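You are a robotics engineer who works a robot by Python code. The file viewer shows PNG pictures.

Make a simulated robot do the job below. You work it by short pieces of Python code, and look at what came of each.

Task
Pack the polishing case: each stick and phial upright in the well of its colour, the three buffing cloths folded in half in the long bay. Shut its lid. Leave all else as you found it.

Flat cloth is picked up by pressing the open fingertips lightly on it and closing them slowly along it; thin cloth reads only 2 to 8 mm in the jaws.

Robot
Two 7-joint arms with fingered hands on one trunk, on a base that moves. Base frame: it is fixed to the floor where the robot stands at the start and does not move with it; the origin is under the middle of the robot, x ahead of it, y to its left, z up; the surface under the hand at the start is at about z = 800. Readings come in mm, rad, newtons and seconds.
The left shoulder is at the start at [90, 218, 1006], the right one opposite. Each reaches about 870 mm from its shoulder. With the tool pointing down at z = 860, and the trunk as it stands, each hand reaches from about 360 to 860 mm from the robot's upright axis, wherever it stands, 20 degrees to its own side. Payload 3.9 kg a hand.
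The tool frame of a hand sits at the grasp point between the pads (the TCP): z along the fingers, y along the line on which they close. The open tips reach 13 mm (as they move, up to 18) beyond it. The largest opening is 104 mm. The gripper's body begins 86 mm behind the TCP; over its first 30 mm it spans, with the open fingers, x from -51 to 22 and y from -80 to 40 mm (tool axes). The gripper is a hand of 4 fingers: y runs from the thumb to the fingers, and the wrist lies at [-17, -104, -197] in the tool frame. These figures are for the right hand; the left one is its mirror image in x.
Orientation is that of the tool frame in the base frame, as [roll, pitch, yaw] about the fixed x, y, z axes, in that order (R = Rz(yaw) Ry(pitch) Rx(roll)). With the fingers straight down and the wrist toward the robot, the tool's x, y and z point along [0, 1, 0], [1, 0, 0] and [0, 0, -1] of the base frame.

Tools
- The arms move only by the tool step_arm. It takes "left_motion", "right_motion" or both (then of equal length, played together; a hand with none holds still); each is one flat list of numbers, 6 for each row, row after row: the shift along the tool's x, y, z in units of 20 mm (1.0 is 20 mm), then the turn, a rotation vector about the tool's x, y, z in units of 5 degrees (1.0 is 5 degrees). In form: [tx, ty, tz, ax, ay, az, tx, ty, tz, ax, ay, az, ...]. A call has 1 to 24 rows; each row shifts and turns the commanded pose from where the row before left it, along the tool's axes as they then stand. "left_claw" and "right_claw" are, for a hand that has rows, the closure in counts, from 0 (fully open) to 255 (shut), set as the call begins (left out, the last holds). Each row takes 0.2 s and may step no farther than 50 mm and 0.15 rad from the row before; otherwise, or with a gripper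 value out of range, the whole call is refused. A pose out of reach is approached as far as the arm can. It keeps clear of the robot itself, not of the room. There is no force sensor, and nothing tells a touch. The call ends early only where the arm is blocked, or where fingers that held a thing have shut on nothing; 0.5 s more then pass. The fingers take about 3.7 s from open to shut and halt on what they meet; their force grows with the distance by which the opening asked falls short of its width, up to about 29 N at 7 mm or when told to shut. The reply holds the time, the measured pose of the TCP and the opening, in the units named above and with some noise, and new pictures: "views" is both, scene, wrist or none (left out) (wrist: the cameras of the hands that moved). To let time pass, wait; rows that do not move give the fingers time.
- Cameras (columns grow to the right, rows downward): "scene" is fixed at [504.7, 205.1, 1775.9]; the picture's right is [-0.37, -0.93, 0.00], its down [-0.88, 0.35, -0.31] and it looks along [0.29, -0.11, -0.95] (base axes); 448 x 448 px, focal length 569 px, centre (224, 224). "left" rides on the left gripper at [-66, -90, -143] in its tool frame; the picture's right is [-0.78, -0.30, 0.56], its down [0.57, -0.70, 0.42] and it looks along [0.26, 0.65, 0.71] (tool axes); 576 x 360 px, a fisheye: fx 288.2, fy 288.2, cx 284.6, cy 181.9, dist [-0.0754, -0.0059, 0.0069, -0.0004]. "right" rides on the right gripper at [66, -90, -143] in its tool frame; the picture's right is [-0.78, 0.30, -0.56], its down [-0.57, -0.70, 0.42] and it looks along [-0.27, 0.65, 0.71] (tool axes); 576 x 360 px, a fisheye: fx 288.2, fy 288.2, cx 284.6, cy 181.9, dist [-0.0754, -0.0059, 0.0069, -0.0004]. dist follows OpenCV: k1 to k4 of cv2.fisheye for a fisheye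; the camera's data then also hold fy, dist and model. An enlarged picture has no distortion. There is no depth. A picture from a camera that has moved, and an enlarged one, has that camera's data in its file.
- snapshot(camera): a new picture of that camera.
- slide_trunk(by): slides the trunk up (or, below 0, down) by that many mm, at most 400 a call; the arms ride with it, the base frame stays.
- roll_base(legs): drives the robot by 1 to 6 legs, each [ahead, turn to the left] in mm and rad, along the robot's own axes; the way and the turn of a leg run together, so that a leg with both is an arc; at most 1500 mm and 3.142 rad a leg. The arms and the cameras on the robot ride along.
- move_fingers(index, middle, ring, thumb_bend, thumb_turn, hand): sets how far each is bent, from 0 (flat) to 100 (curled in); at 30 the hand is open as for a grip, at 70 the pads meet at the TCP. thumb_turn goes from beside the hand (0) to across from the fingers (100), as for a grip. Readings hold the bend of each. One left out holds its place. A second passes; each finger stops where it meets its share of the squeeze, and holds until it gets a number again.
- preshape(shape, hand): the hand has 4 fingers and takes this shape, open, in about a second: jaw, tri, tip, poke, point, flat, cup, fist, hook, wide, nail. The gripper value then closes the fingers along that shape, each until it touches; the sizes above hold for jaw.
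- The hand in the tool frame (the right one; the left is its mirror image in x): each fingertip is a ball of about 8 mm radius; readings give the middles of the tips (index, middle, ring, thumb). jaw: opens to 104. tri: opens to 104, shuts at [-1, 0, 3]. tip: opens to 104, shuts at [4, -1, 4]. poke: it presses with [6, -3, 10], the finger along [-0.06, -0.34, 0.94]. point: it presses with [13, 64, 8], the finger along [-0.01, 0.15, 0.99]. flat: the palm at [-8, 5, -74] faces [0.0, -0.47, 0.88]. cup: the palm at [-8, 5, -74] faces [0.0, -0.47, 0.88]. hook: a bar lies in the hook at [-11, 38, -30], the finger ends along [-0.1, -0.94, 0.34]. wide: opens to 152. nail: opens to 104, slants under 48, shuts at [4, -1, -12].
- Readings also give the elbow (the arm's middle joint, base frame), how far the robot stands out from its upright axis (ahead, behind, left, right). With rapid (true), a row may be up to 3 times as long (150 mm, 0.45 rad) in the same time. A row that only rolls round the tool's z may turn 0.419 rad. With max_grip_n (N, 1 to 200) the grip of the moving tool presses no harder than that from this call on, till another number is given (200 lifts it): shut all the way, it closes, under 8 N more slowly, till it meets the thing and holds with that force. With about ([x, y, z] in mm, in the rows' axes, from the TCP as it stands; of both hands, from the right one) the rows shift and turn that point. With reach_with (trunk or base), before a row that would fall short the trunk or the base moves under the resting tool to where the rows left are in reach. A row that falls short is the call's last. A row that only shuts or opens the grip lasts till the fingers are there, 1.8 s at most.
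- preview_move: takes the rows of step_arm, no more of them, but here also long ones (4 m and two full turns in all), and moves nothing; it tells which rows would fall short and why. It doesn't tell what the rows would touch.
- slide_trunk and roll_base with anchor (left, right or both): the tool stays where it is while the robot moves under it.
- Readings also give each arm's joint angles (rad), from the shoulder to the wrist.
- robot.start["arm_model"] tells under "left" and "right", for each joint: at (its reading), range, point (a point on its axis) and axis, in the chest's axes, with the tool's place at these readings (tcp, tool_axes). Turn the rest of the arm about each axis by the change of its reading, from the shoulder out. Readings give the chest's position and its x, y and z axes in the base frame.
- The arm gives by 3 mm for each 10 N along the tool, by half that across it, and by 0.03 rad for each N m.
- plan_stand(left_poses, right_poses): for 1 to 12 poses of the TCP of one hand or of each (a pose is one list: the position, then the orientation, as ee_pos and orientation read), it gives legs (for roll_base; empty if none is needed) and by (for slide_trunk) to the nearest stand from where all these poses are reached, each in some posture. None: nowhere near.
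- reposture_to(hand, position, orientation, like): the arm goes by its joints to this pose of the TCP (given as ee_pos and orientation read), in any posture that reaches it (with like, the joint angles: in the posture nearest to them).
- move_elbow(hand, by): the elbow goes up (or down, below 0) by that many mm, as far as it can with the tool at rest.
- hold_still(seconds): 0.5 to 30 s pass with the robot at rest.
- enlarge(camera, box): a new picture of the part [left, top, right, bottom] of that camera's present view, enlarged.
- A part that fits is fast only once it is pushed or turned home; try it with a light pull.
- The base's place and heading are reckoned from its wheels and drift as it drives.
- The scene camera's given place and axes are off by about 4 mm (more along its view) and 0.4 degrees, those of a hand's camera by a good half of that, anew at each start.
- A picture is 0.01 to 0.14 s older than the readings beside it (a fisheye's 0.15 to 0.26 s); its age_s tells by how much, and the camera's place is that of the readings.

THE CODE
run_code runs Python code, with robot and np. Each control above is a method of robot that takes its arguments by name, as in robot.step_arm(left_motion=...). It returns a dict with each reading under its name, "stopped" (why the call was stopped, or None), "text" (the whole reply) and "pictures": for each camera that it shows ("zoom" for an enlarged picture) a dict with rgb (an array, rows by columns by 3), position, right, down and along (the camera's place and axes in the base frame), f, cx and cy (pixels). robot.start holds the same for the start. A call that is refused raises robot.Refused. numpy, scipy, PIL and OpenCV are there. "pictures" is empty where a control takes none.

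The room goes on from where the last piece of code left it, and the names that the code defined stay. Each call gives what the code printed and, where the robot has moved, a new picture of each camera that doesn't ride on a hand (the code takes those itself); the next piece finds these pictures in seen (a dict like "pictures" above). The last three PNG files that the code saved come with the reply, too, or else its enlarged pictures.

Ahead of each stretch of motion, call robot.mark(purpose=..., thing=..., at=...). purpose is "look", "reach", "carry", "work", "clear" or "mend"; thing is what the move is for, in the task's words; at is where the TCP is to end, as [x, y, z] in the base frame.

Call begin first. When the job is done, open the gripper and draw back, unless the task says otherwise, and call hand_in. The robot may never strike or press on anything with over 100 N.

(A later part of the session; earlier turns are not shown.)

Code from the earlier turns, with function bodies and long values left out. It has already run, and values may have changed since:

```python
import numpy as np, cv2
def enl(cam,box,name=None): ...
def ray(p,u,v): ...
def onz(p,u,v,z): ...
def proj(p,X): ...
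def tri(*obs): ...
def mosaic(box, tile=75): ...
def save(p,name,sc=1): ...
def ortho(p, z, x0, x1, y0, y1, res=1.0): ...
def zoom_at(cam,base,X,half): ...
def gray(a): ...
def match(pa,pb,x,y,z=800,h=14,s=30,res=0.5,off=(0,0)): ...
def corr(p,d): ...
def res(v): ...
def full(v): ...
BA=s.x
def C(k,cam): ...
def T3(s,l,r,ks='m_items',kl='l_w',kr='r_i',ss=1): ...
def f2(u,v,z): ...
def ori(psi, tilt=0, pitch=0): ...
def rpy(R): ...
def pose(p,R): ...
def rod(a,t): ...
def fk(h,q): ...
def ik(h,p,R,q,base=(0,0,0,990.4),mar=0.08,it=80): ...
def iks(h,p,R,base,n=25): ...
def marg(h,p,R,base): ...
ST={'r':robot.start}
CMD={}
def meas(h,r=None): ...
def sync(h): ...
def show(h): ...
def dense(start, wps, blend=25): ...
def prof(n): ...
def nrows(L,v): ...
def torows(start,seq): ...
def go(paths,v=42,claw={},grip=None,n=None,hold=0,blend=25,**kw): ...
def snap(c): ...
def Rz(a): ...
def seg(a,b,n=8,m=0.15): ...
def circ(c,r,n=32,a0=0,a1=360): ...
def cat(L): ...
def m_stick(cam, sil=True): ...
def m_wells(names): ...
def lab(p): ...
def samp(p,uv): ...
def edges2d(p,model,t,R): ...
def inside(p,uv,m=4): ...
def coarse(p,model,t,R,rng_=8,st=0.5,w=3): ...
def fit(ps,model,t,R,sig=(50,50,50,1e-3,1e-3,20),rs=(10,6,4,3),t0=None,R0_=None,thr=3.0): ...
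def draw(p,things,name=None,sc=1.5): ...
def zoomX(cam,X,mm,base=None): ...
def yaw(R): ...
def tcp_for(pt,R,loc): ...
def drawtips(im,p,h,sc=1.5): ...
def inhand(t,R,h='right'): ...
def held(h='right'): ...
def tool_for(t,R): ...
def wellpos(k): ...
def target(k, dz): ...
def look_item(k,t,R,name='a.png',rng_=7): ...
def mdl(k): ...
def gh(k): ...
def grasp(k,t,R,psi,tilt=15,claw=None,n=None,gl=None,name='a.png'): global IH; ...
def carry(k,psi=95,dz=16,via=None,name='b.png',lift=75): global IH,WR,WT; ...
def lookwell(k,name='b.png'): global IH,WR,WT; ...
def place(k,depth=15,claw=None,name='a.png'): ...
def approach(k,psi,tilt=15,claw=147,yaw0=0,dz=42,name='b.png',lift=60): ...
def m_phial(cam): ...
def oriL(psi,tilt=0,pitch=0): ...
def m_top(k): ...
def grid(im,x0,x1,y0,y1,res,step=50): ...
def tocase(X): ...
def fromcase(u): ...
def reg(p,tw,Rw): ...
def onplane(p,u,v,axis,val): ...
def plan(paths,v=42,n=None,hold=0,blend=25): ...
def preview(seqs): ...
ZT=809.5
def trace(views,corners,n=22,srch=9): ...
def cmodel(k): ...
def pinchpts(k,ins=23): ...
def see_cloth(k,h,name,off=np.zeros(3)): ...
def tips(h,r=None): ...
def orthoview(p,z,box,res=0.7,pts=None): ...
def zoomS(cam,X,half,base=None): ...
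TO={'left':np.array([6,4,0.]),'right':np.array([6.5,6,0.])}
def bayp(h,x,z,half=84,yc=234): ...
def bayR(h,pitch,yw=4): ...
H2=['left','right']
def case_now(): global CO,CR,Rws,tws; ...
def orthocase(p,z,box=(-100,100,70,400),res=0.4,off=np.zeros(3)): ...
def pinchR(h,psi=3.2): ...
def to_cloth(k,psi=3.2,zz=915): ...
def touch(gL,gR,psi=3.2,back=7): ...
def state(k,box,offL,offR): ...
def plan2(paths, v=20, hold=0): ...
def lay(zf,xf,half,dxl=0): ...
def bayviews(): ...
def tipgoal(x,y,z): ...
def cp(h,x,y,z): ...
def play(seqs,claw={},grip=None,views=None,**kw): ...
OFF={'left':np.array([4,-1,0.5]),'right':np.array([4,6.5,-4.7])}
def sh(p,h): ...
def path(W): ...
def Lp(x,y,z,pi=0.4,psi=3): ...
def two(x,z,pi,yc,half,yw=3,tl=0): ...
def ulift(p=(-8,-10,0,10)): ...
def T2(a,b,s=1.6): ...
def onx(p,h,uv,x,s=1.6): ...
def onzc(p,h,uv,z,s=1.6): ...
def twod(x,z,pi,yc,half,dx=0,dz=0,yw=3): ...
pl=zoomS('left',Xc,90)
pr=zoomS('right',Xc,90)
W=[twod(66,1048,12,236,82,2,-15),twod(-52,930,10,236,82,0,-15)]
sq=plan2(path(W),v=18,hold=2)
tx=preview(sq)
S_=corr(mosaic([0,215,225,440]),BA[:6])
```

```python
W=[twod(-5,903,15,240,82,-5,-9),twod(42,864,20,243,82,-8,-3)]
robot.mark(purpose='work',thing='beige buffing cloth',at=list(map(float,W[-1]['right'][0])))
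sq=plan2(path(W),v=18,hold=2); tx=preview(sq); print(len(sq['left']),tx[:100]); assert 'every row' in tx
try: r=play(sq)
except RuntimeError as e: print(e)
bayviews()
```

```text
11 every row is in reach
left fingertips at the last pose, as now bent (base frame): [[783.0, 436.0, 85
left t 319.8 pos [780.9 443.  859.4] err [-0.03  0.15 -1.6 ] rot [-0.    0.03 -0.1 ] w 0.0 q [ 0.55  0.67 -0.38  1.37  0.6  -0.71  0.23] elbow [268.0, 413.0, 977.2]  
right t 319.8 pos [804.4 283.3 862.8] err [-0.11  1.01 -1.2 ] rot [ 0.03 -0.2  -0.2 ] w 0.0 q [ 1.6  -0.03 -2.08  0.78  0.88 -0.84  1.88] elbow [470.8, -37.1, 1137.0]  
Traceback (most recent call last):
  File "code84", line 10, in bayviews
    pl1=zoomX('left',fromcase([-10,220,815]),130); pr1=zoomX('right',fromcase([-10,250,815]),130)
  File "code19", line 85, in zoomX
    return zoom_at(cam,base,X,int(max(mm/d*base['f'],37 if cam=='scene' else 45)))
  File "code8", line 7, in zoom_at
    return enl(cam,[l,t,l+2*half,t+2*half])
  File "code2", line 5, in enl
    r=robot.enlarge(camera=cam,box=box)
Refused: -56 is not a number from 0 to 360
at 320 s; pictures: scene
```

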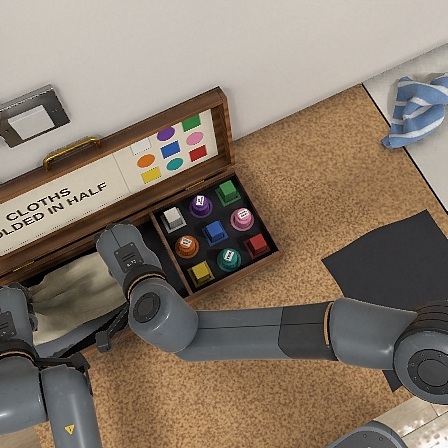

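```python
pl1=snap('left'); pr1=snap('right')
save(np.vstack([orthocase(pl1,826,off=OFF['left']),orthocase(pr1,826,off=OFF['right'])]),'a.png')
save(np.hstack([zoomS('right',cp('right',15,340,828),70)['rgb'],zoomS('left',cp('left',15,145,828),70)['rgb']]),'b.png',1.3)
S_=corr(mosaic([0,215,225,440]),BA[:6]); save(orthocase(S_,828),'c.png',1.2)
```

```text
at 320 s; pictures: a.png, b.png, c.png
```

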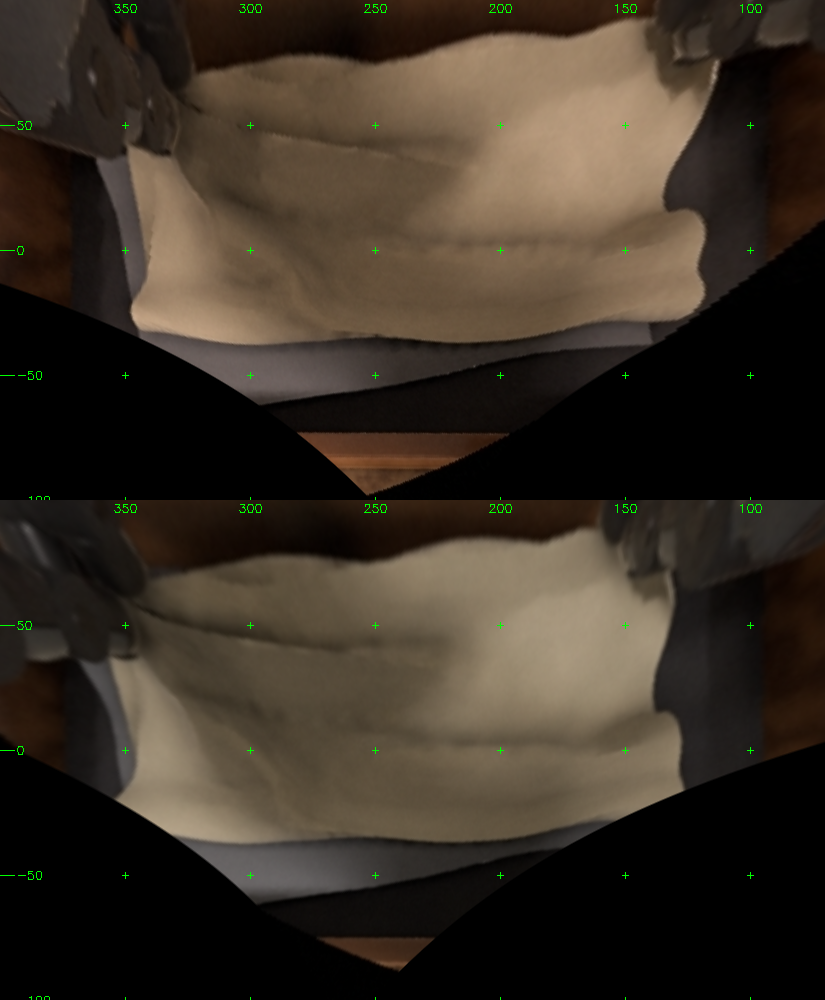

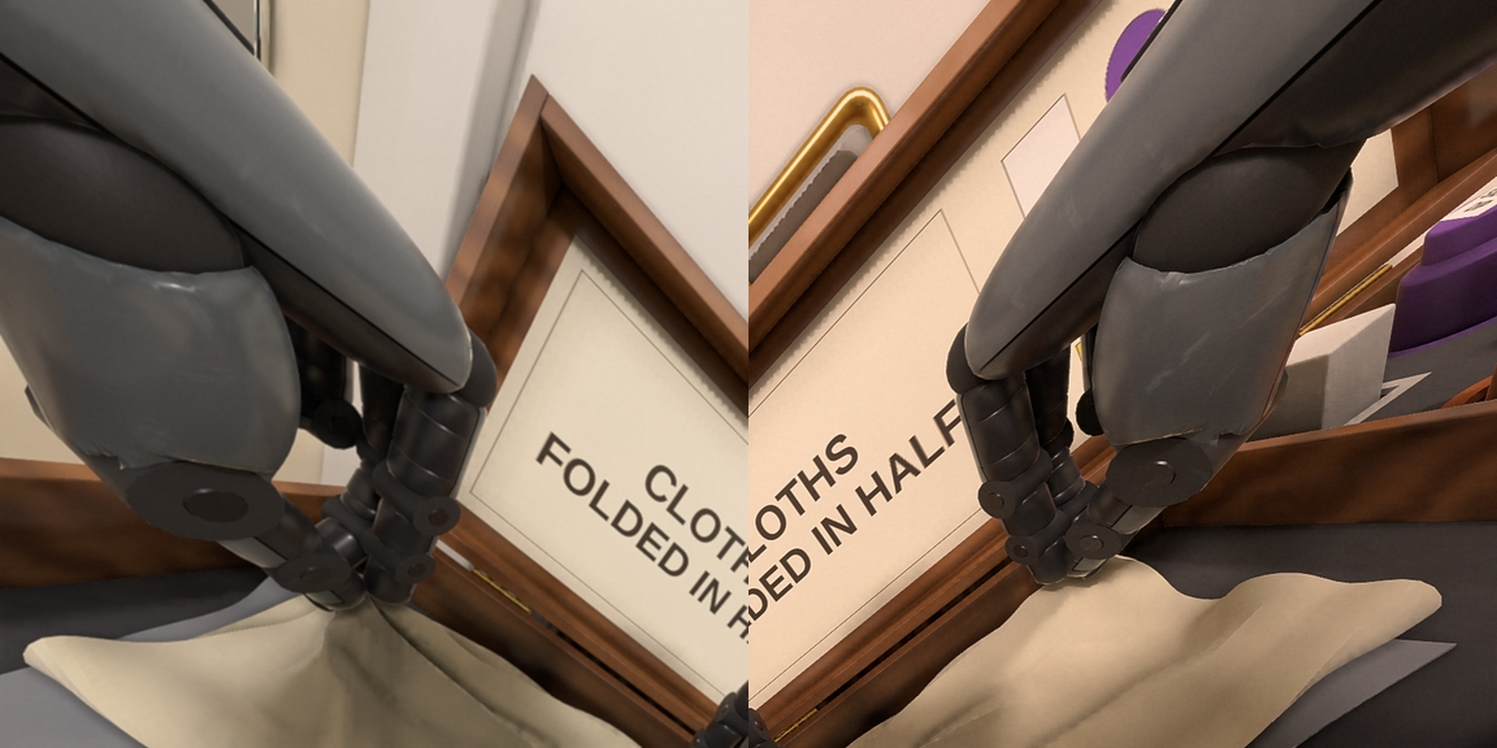

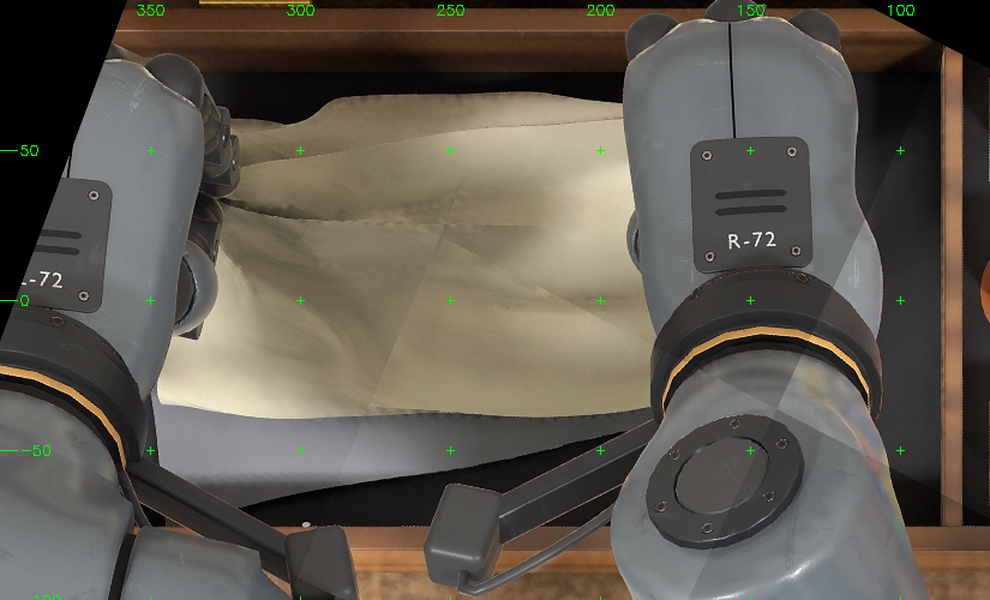

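```python
W=[twod(51,866,20,243,82,-6,2)]
robot.mark(purpose='work',thing='beige buffing cloth',at=list(map(float,W[-1]['right'][0])))
sq=plan2(path(W),v=8,hold=0); tx=preview(sq); print(len(sq['left']),tx[:100]); assert 'every row' in tx
r=play(sq)
robot.mark(purpose='clear',thing='beige buffing cloth',at=list(map(float,twod(20,905,14,243,84)['right'][0])))
try: r=play({h:[CMD[h]]*2 for h in H2},claw={h:190 for h in H2})
except RuntimeError as e: print(e)
save(np.hstack([zoomS('right',cp('right',25,340,835),60)['rgb'],zoomS('left',cp('left',25,145,835),60)['rgb']]),'b.png',1.3)
S_=corr(mosaic([0,215,225,440]),BA[:6]); save(orthocase(S_,828),'c.png',1.2)
```

```text
2 every row is in reach
left fingertips at the last pose, as now bent (base frame): [[794.0, 437.0, 86
left t 320.7 pos [792.1 444.5 867.1] err [ 0.22  0.63 -0.9 ] rot [-0.    0.08 -0.1 ] w 0.0 q [ 0.59  0.66 -0.38  1.32  0.62 -0.71  0.21] elbow [280.1, 411.0, 983.9]  
right t 320.7 pos [813.1 283.8 864.8] err [-0.38  0.68 -1.2 ] rot [ 0.01 -0.09 -0.2 ] w 0.0 q [ 1.56 -0.06 -2.02  0.69  0.85 -0.83  1.8 ] elbow [466.9, -33.9, 1123.9]  
left t 322.0 pos [791.9 443.7 866.5] err [ 0.02 -0.17 -1.5 ] rot [-0.    0.03 -0.1 ] w 28.9 q [ 0.59  0.66 -0.38  1.32  0.62 -0.71  0.22] elbow [280.1, 410.1, 984.0]  
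right t 322.0 pos [813.  284.  864.6] err [-0.48  0.88 -1.4 ] rot [ 0.03 -0.2  -0.2 ] w 25.4 q [ 1.56 -0.06 -2.02  0.69  0.85 -0.83  1.8 ] elbow [467.1, -34.0, 1123.0]
at 322 s; pictures: scene, b.png, c.png
```

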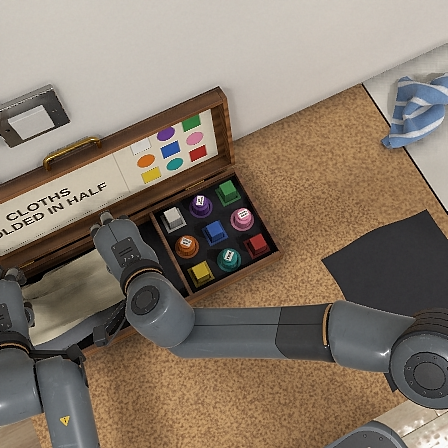

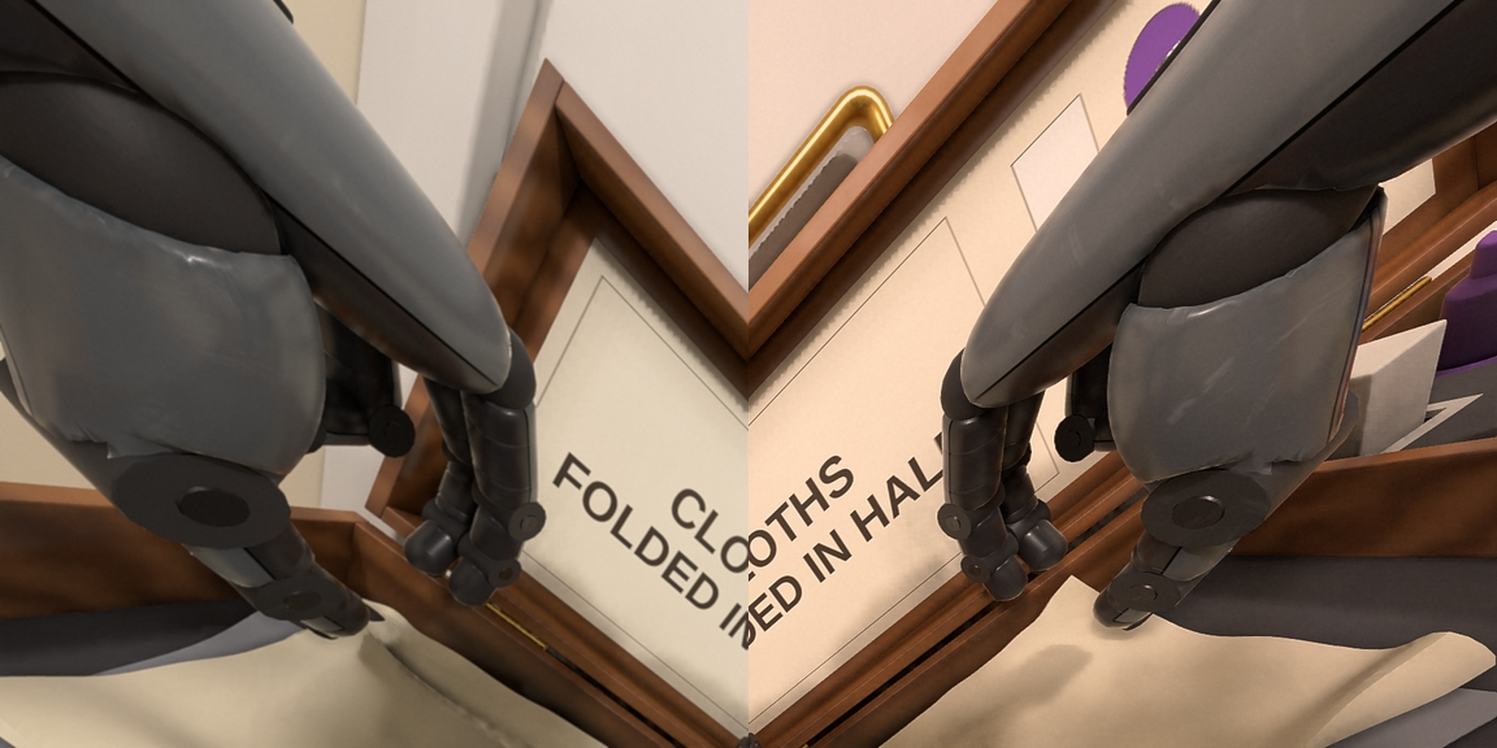

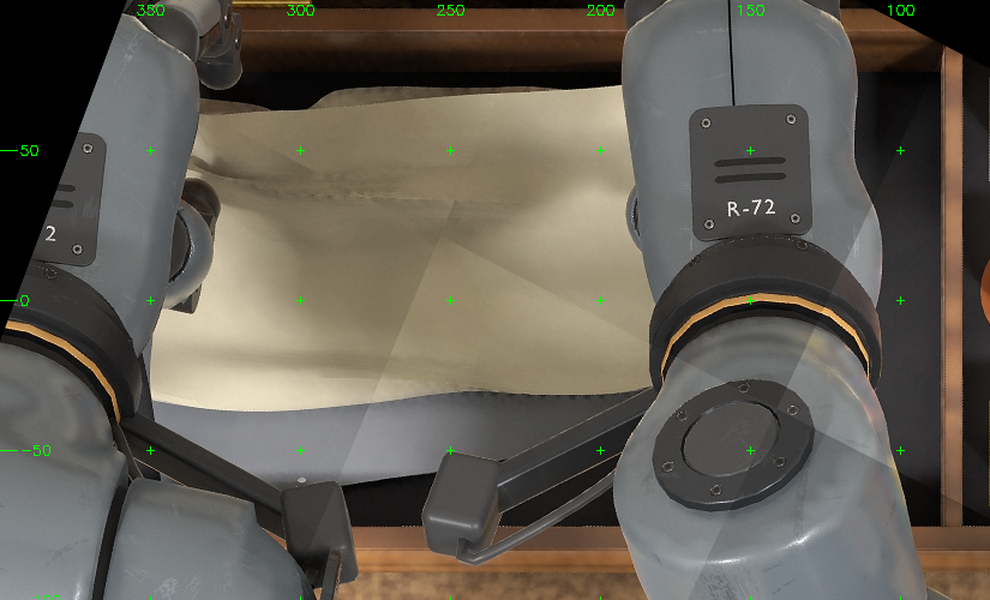

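```python
Sb=corr(mosaic([300,185,448,335]),BA[:6])
save(orthoview(Sb,ZT,(600,720,-300,-10),0.3),'a.png')
```

```text
at 322 s; pictures: a.png
```

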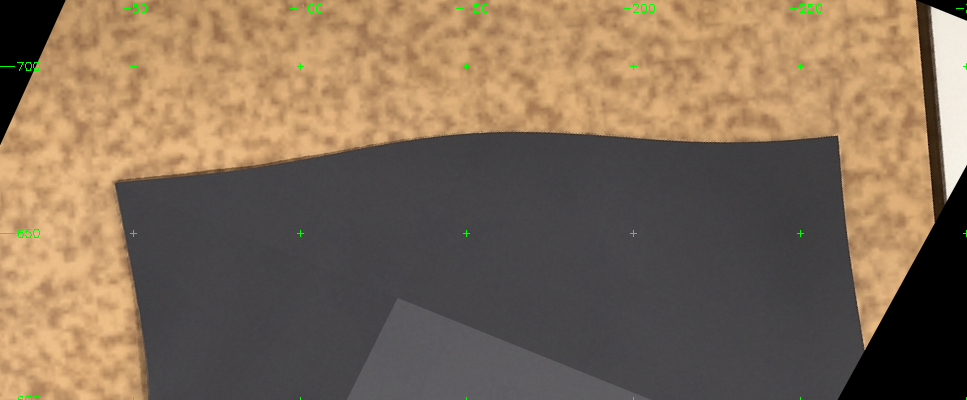

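```python
W=[twod(44,890,18,243,82,-4,2),twod(15,925,12,232,84)]
robot.mark(purpose='clear',thing='beige buffing cloth',at=list(map(float,W[-1]['right'][0])))
sq=plan2(path(W),v=24,hold=2); r=play(sq,claw={h:165 for h in H2})
pl1=zoomS('left',cp('left',15,230,825),110); pr1=zoomS('right',cp('right',15,250,825),110)
save(np.vstack([orthocase(pl1,832,off=OFF['left']),orthocase(pr1,832,off=OFF['right'])]),'a.png')
save(np.hstack([zoomS('right',cp('right',20,345,830),50)['rgb'],zoomS('left',cp('left',20,140,830),50)['rgb']]),'b.png',1.3)
S_=corr(mosaic([0,215,225,440]),BA[:6]); save(orthocase(S_,832),'c.png',1.2)
```

```text
left t 324.0 pos [763.5 432.2 923.4] err [ 0.66  0.06 -1.6 ] rot [ 0.23 -0.12 -0.16] w 37.7 q [ 0.64  0.74 -0.36  1.49  0.69 -1.02  0.27] elbow [280.1, 429.1, 1006.0]  
right t 324.0 pos [777.4 267.7 924.2] err [-1.43  0.84 -0.8 ] rot [ 0.01 -0.07 -0.08] w 34.7 q [ 1.67  0.2  -1.79  1.09  0.92 -1.02  1.68] elbow [499.0, -80.0, 1180.8]
at 324 s; pictures: scene, a.png, b.png, c.png
```

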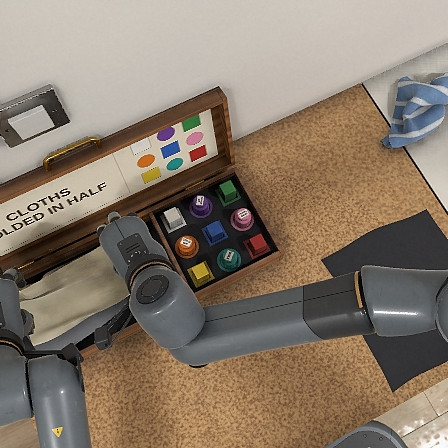

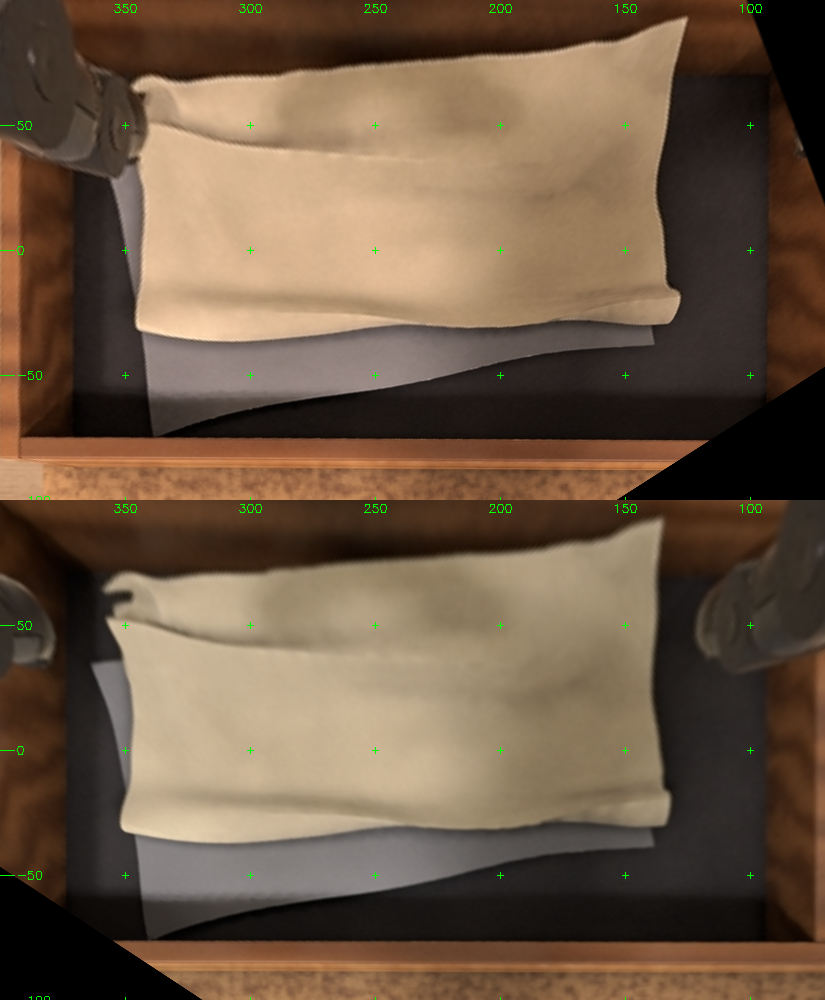

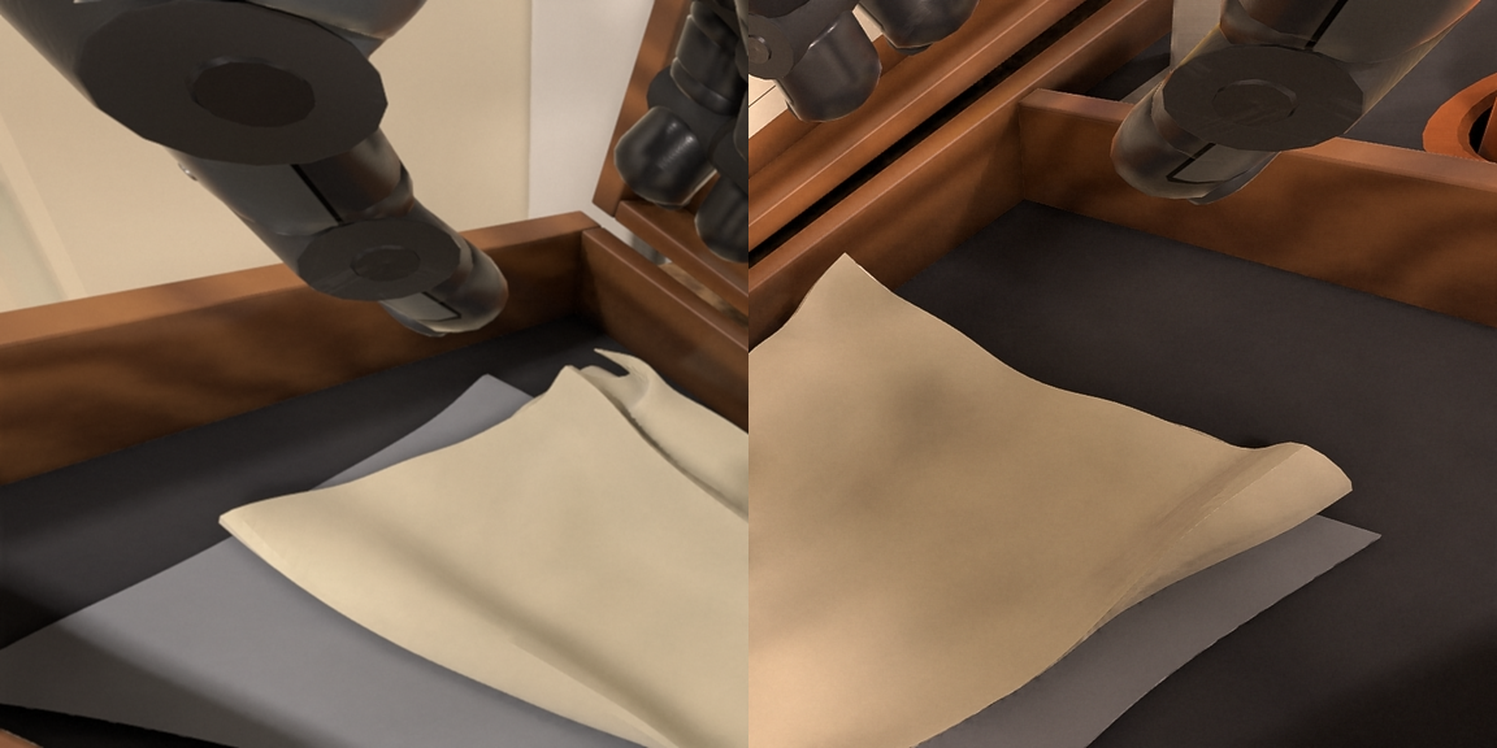

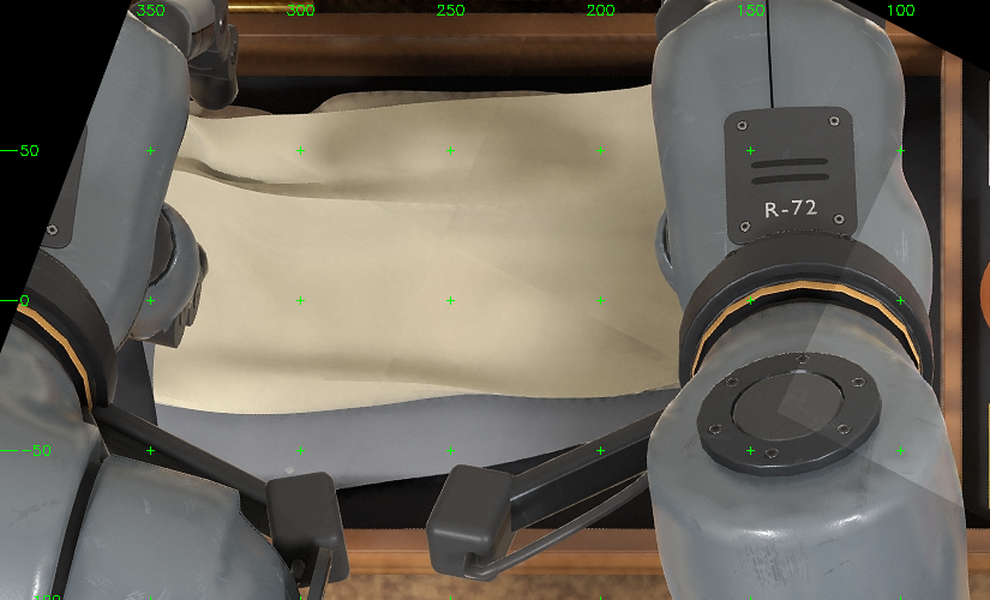

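```python
RL=oriL(2,0,0.2); RR=ori(5,0,-1.0)
eL=np.array([645.5,-72,832])+TO['left']; eR=np.array([655.5,-245,834])+TO['right']
P={'left':[(np.array([695,150,935.]),oriL(1,0,5)),(eL+[4,14,62],RL),(eL,RL)],'right':[(np.array([706,-20,935.]),ori(6,0,4)),(eR+[4,14,62],RR),(eR,RR)]}
sq=plan2(P,v=44,hold=2); tx=preview(sq); print(len(sq['left']),tx[:300]); assert 'every row' in tx
robot.mark(purpose='reach',thing='black buffing cloth',at=list(map(float,eR-[0,0,18])))
r=play(sq,claw={h:143 for h in H2})
def shp(p,h): return sh(p,h)
pl1=zoomX('left',[660,-110,810],100); pr1=zoomX('right',[665,-200,810],100)
bx=(590,715,-300,-10)
save(np.vstack([orthoview(sh(pl1,'left'),ZT,bx,0.3),orthoview(sh(pr1,'right'),ZT,bx,0.3)]),'a.png')
for h in H2: print(h,tips(h)-TO[h])
S_=corr(mosaic([0,215,225,440]),BA[:6]); save(orthocase(S_,832),'c.png',1.2)
```

```text
18 every row is in reach
left fingertips at the last pose, as now bent (base frame): [[676.0, -76.0, 826.0], [676.0, -56.0, 826.0], [642.0, -38.0, 884.0], [623.0, -68.0, 828.0]]
right fingertips at the last pose, as now bent (base frame): [[686.0, -227.0, 827.0], [687.0, -247.0, 827.0], [657.0, -268.0,
left t 327.8 pos [650.1 -67.5 829.9] err [-1.4  0.5 -2.1] rot [ 0.12 -0.12  0.02] w 45.8 q [ 0.95  0.13 -1.24  1.54  0.29 -1.45  1.34] elbow [376.1, 250.1, 994.1]  
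right t 327.8 pos [ 660.8 -238.1  830.7] err [-1.2  0.9 -3.3] rot [ 0.15 -0.38 -0.  ] w 45.1 q [ 1.38  1.72 -2.08  2.21  0.38 -0.61  1.64] elbow [352.1, -460.0, 1230.0]  
left [[674.45 -80.33 826.15]
 [674.91 -59.3  825.6 ]
 [612.32 -72.21 827.72]]
right [[ 684.16 -231.44  826.09]
 [ 686.39 -252.33  825.75]
 [ 622.3  -247.09  827.64]]
at 328 s; pictures: scene, a.png, c.png
```

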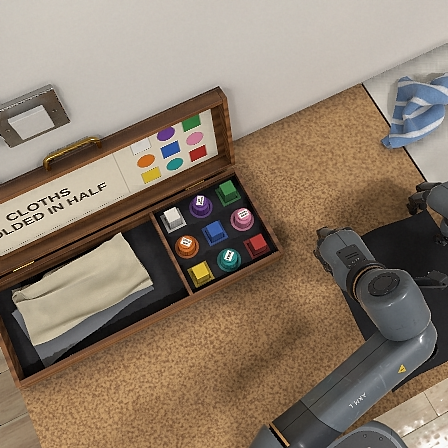

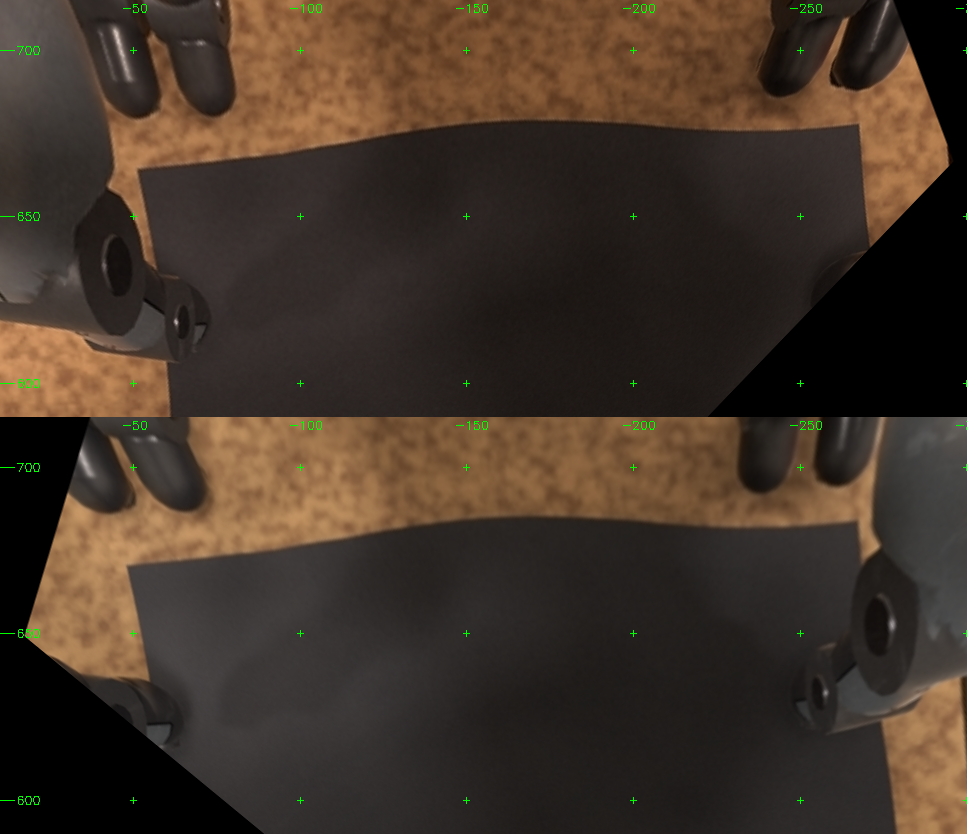

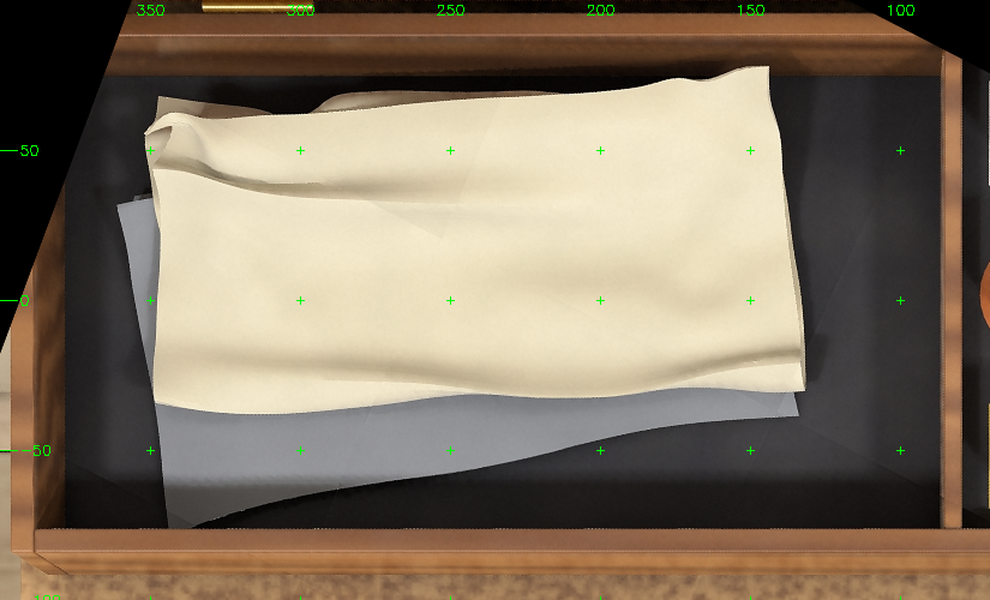

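```python
gL=eL+[2,-2.5,0]; gL[2]=813.5; gR=eR+[5.5,-2.5,0]; gR[2]=816.2
robot.mark(purpose='reach',thing='black buffing cloth',at=list(map(float,gR)))
r=go({'left':[(gL+[0,0,8],RL),(gL,RL)],'right':[(gR+[0,0,8],RR),(gR,RR)]},v=9,blend=4,hold=2)
for h in H2: print(h,tips(h)-TO[h])
save(np.hstack([zoomX('left',gL+[8,0,-8],50)['rgb'],zoomX('right',gR+[8,0,-8],50)['rgb']]),'a.png',1.1)
```

```text
left t 329.0 pos [651.9 -70.8 815.7] err [-1.6 -0.3  2.2] rot [ 0.   -0.01  0.02] w 45.4 q [ 0.94  0.12 -1.26  1.49  0.28 -1.41  1.35] elbow [373.9, 244.9, 990.2]  
right t 329.0 pos [ 666.3 -240.3  816.2] err [-1.2  1.2  0. ] rot [ 0.19 -0.9  -0.  ] w 45.2 q [ 1.33  1.68 -2.07  2.15  0.32 -0.58  1.7 ] elbow [362.0, -457.0, 1222.9]  
left [[676.24 -83.64 811.91]
 [676.71 -62.61 811.31]
 [615.21 -75.28 812.19]]
right [[ 689.11 -233.69  812.07]
 [ 691.93 -254.52  811.53]
 [ 627.83 -249.29  812.85]]
at 329 s; pictures: scene, a.png
```

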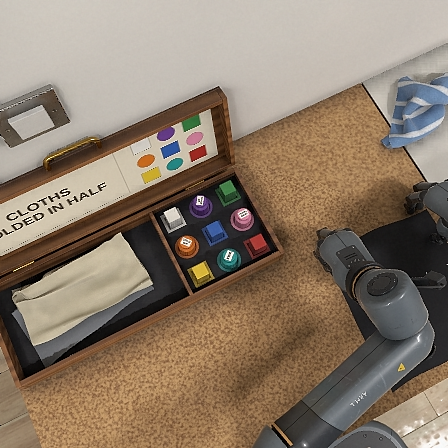

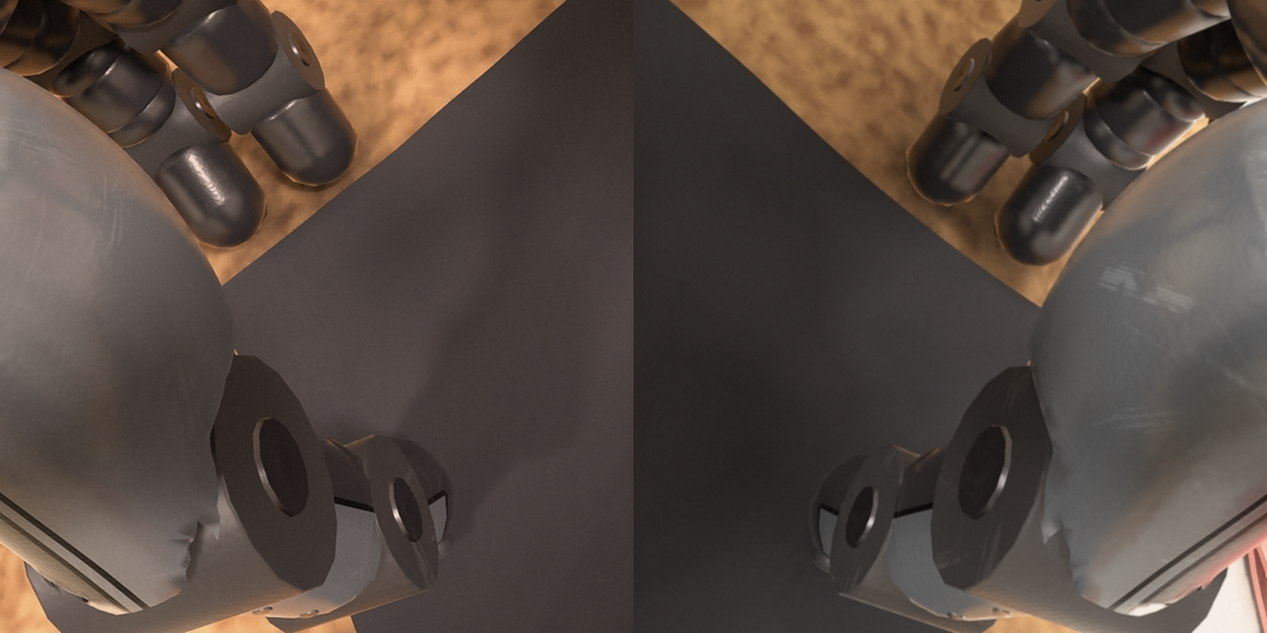

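```python
r=play({'left':[(gL+[0,0,0.6],RL)]*2,'right':[(gR,RR)]*2},claw={h:255 for h in H2})
robot.mark(purpose='carry',thing='black buffing cloth',at=list(map(float,gR+[0,2,50])))
try:
    r=go({'left':[(gL+[0,-1,51],RL)],'right':[(gR+[-2,2,50],RR)]},v=14,hold=2)
except RuntimeError as e: print(e)
save(np.hstack([zoomX('right',gL+[0,0,40],45)['rgb'],zoomX('left',gR+[0,0,40],45)['rgb']]),'a.png',1.1)
save(np.hstack([snap('left')['rgb'],snap('right')['rgb']]),'c.png',1.3)
for h in H2: print(ST['r'][h+'_fingertips'],ST['r'][h+'_bend'])
```

```text
left t 332.3 pos [650.9 -70.4 814.3] err [-2.6  0.1  0.2] rot [-0.12  0.1  -0.1 ] w 0.0 q [ 0.93  0.12 -1.26  1.49  0.28 -1.41  1.34] elbow [373.1, 245.2, 990.0]  
right t 332.3 pos [ 666.9 -239.1  816.8] err [-0.6  2.4  0.6] rot [ 0.1  -0.5   0.11] w 0.0 q [ 1.34  1.68 -2.07  2.15  0.34 -0.58  1.68] elbow [363.0, -455.9, 1223.9]  
left t 334.1 pos [652.4 -70.7 862.9] err [-1.1  0.8 -1.6] rot [-0.    0.11 -0.1 ] w 0.0 q [ 0.99  0.13 -1.19  1.57  0.34 -1.51  1.31] elbow [384.1, 247.0, 1005.0]  
right t 334.1 pos [ 663.9 -238.6  862.9] err [-1.6  0.9 -3.3] rot [ 0.02 -0.22 -0.  ] w 0.0 q [ 1.44  1.78 -2.04  2.27  0.54 -0.65  1.5 ] elbow [337.9, -464.0, 1239.0]  
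[[-7.1, -0.5, 3.4], [10.3, -6.3, 0.2], [30.1, -4.6, -64.5], [-1.1, -15.1, 1.8]] [71.0, 74.0, 100.0, 62.0, 100.0]
[[6.5, 5.6, 4.3], [-10.9, 3.9, 5.5], [-29.9, -3.4, -66.0], [-0.7, -6.0, 3.9]] [70.0, 71.0, 100.0, 70.0, 100.0]
at 335 s; pictures: scene, a.png, c.png
```

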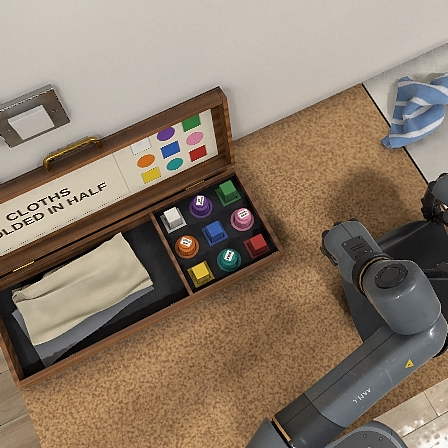

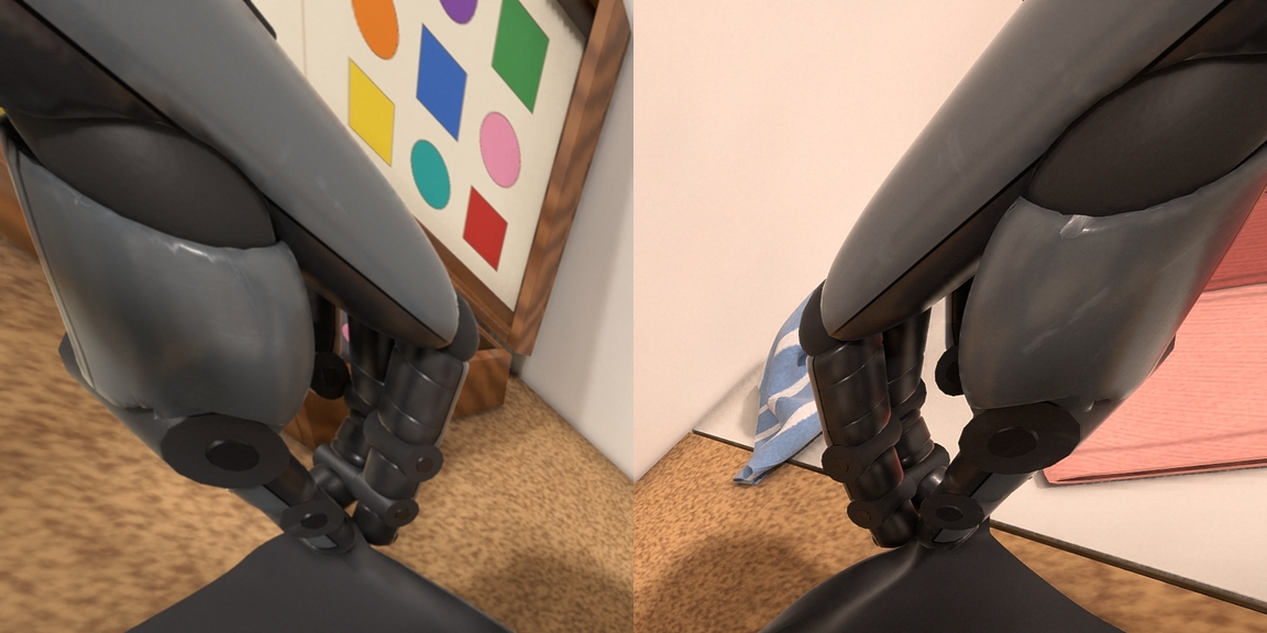

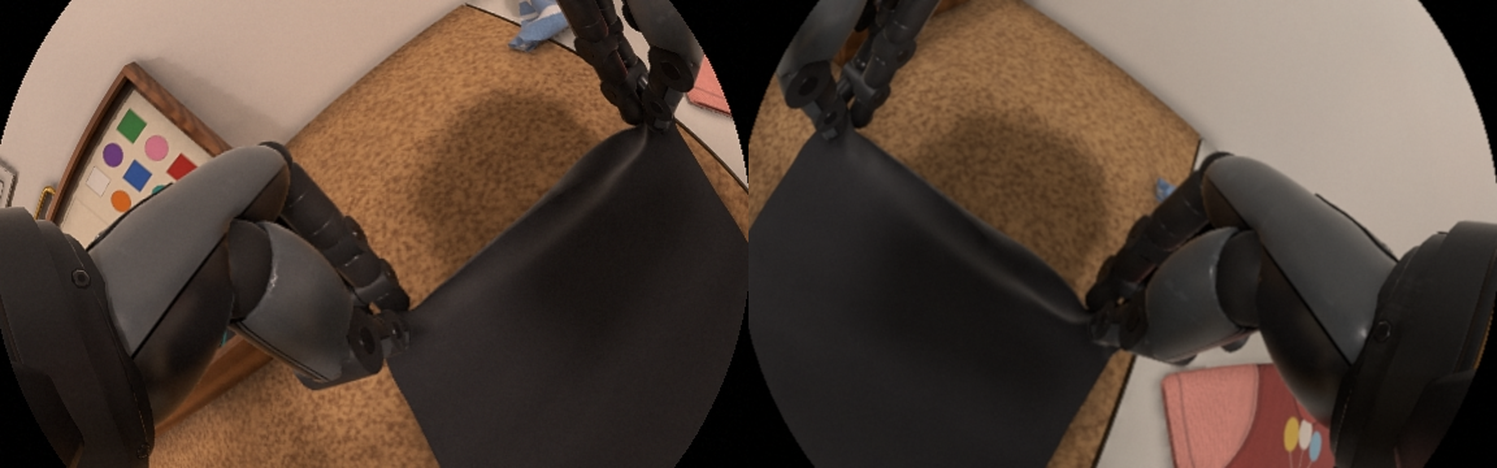

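```python
print([tocase(CMD[h][0]-TO[h]) for h in H2])
hf=83.5
W=[twod(-152,960,-3,-235,hf),twod(-152,1055,-6,-135,hf),twod(-138,1086,-5,60,hf),twod(-70,1098,0,208,hf),twod(15,1098,7,237,hf),twod(66,1090,12,238,hf)]
sq=plan2(path(W),v=34,hold=3); print(len(sq['left']))
tx=preview(plan2(path(W),v=49)); print(tx[:400]); assert 'every row' in tx
robot.mark(purpose='carry',thing='black buffing cloth',at=list(map(float,W[-1]['right'][0])))
```

```text
[array([-140.31, -175.41,  864.5 ]), array([-144.53, -345.75,  866.2 ])]
27
every row is in reach
left fingertips at the last pose, as now bent (base frame): [[813.0, 435.0, 1086.0], [807.0, 453.0, 1088.0], [795.0, 471.0, 1151.0], [799.0, 441.0, 1084.0]]
right fingertips at the last pose, as now bent (base frame): [[832.0, 286.0, 1086.0], [834.0, 268.0, 1085.0], [814.0, 246.0, 1151.0], [821.0, 277.0, 1083.0]]
at 336 s; pictures: scene
```

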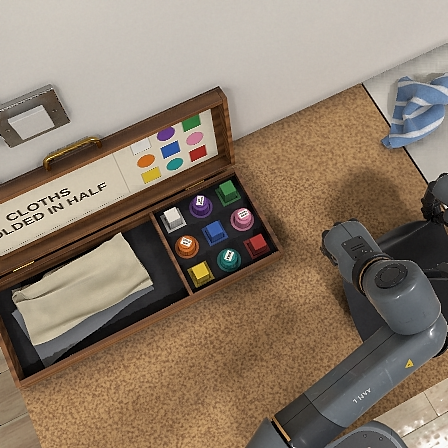

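```python
try: r=play(sq)
except RuntimeError as e: print(e)
Xc=cp('left',55,238,850)
save(np.hstack([snap('left')['rgb'],snap('right')['rgb']]),'c.png',1.4)
pl=zoomS('left',Xc,90); pr=zoomS('right',Xc,90)
def gam(p): return (255*(p['rgb']/255.)**0.55).astype(np.uint8)
save(gam(pl),'a.png',1.6); save(gam(pr),'b.png',1.6)
```

```text
left t 342.4 pos [ 813.4  442.6 1088.7] err [ 0.29  0.28 -1.3 ] rot [ 0.11  0.28 -0.27] w 0.0 q [ 1.12  0.86 -0.55  1.22  0.98 -1.15  0.24] elbow [346.1, 432.0, 1126.0]  
right t 342.4 pos [ 827.5  278.9 1088.8] err [-1.51  0.87 -1.2 ] rot [ 0.12 -0.05  0.03] w 0.0 q [ 1.91  0.06 -1.74  0.63  1.38 -1.02  1.2 ] elbow [461.9, -28.9, 1236.0]
at 343 s; pictures: scene, c.png, a.png, b.png
```

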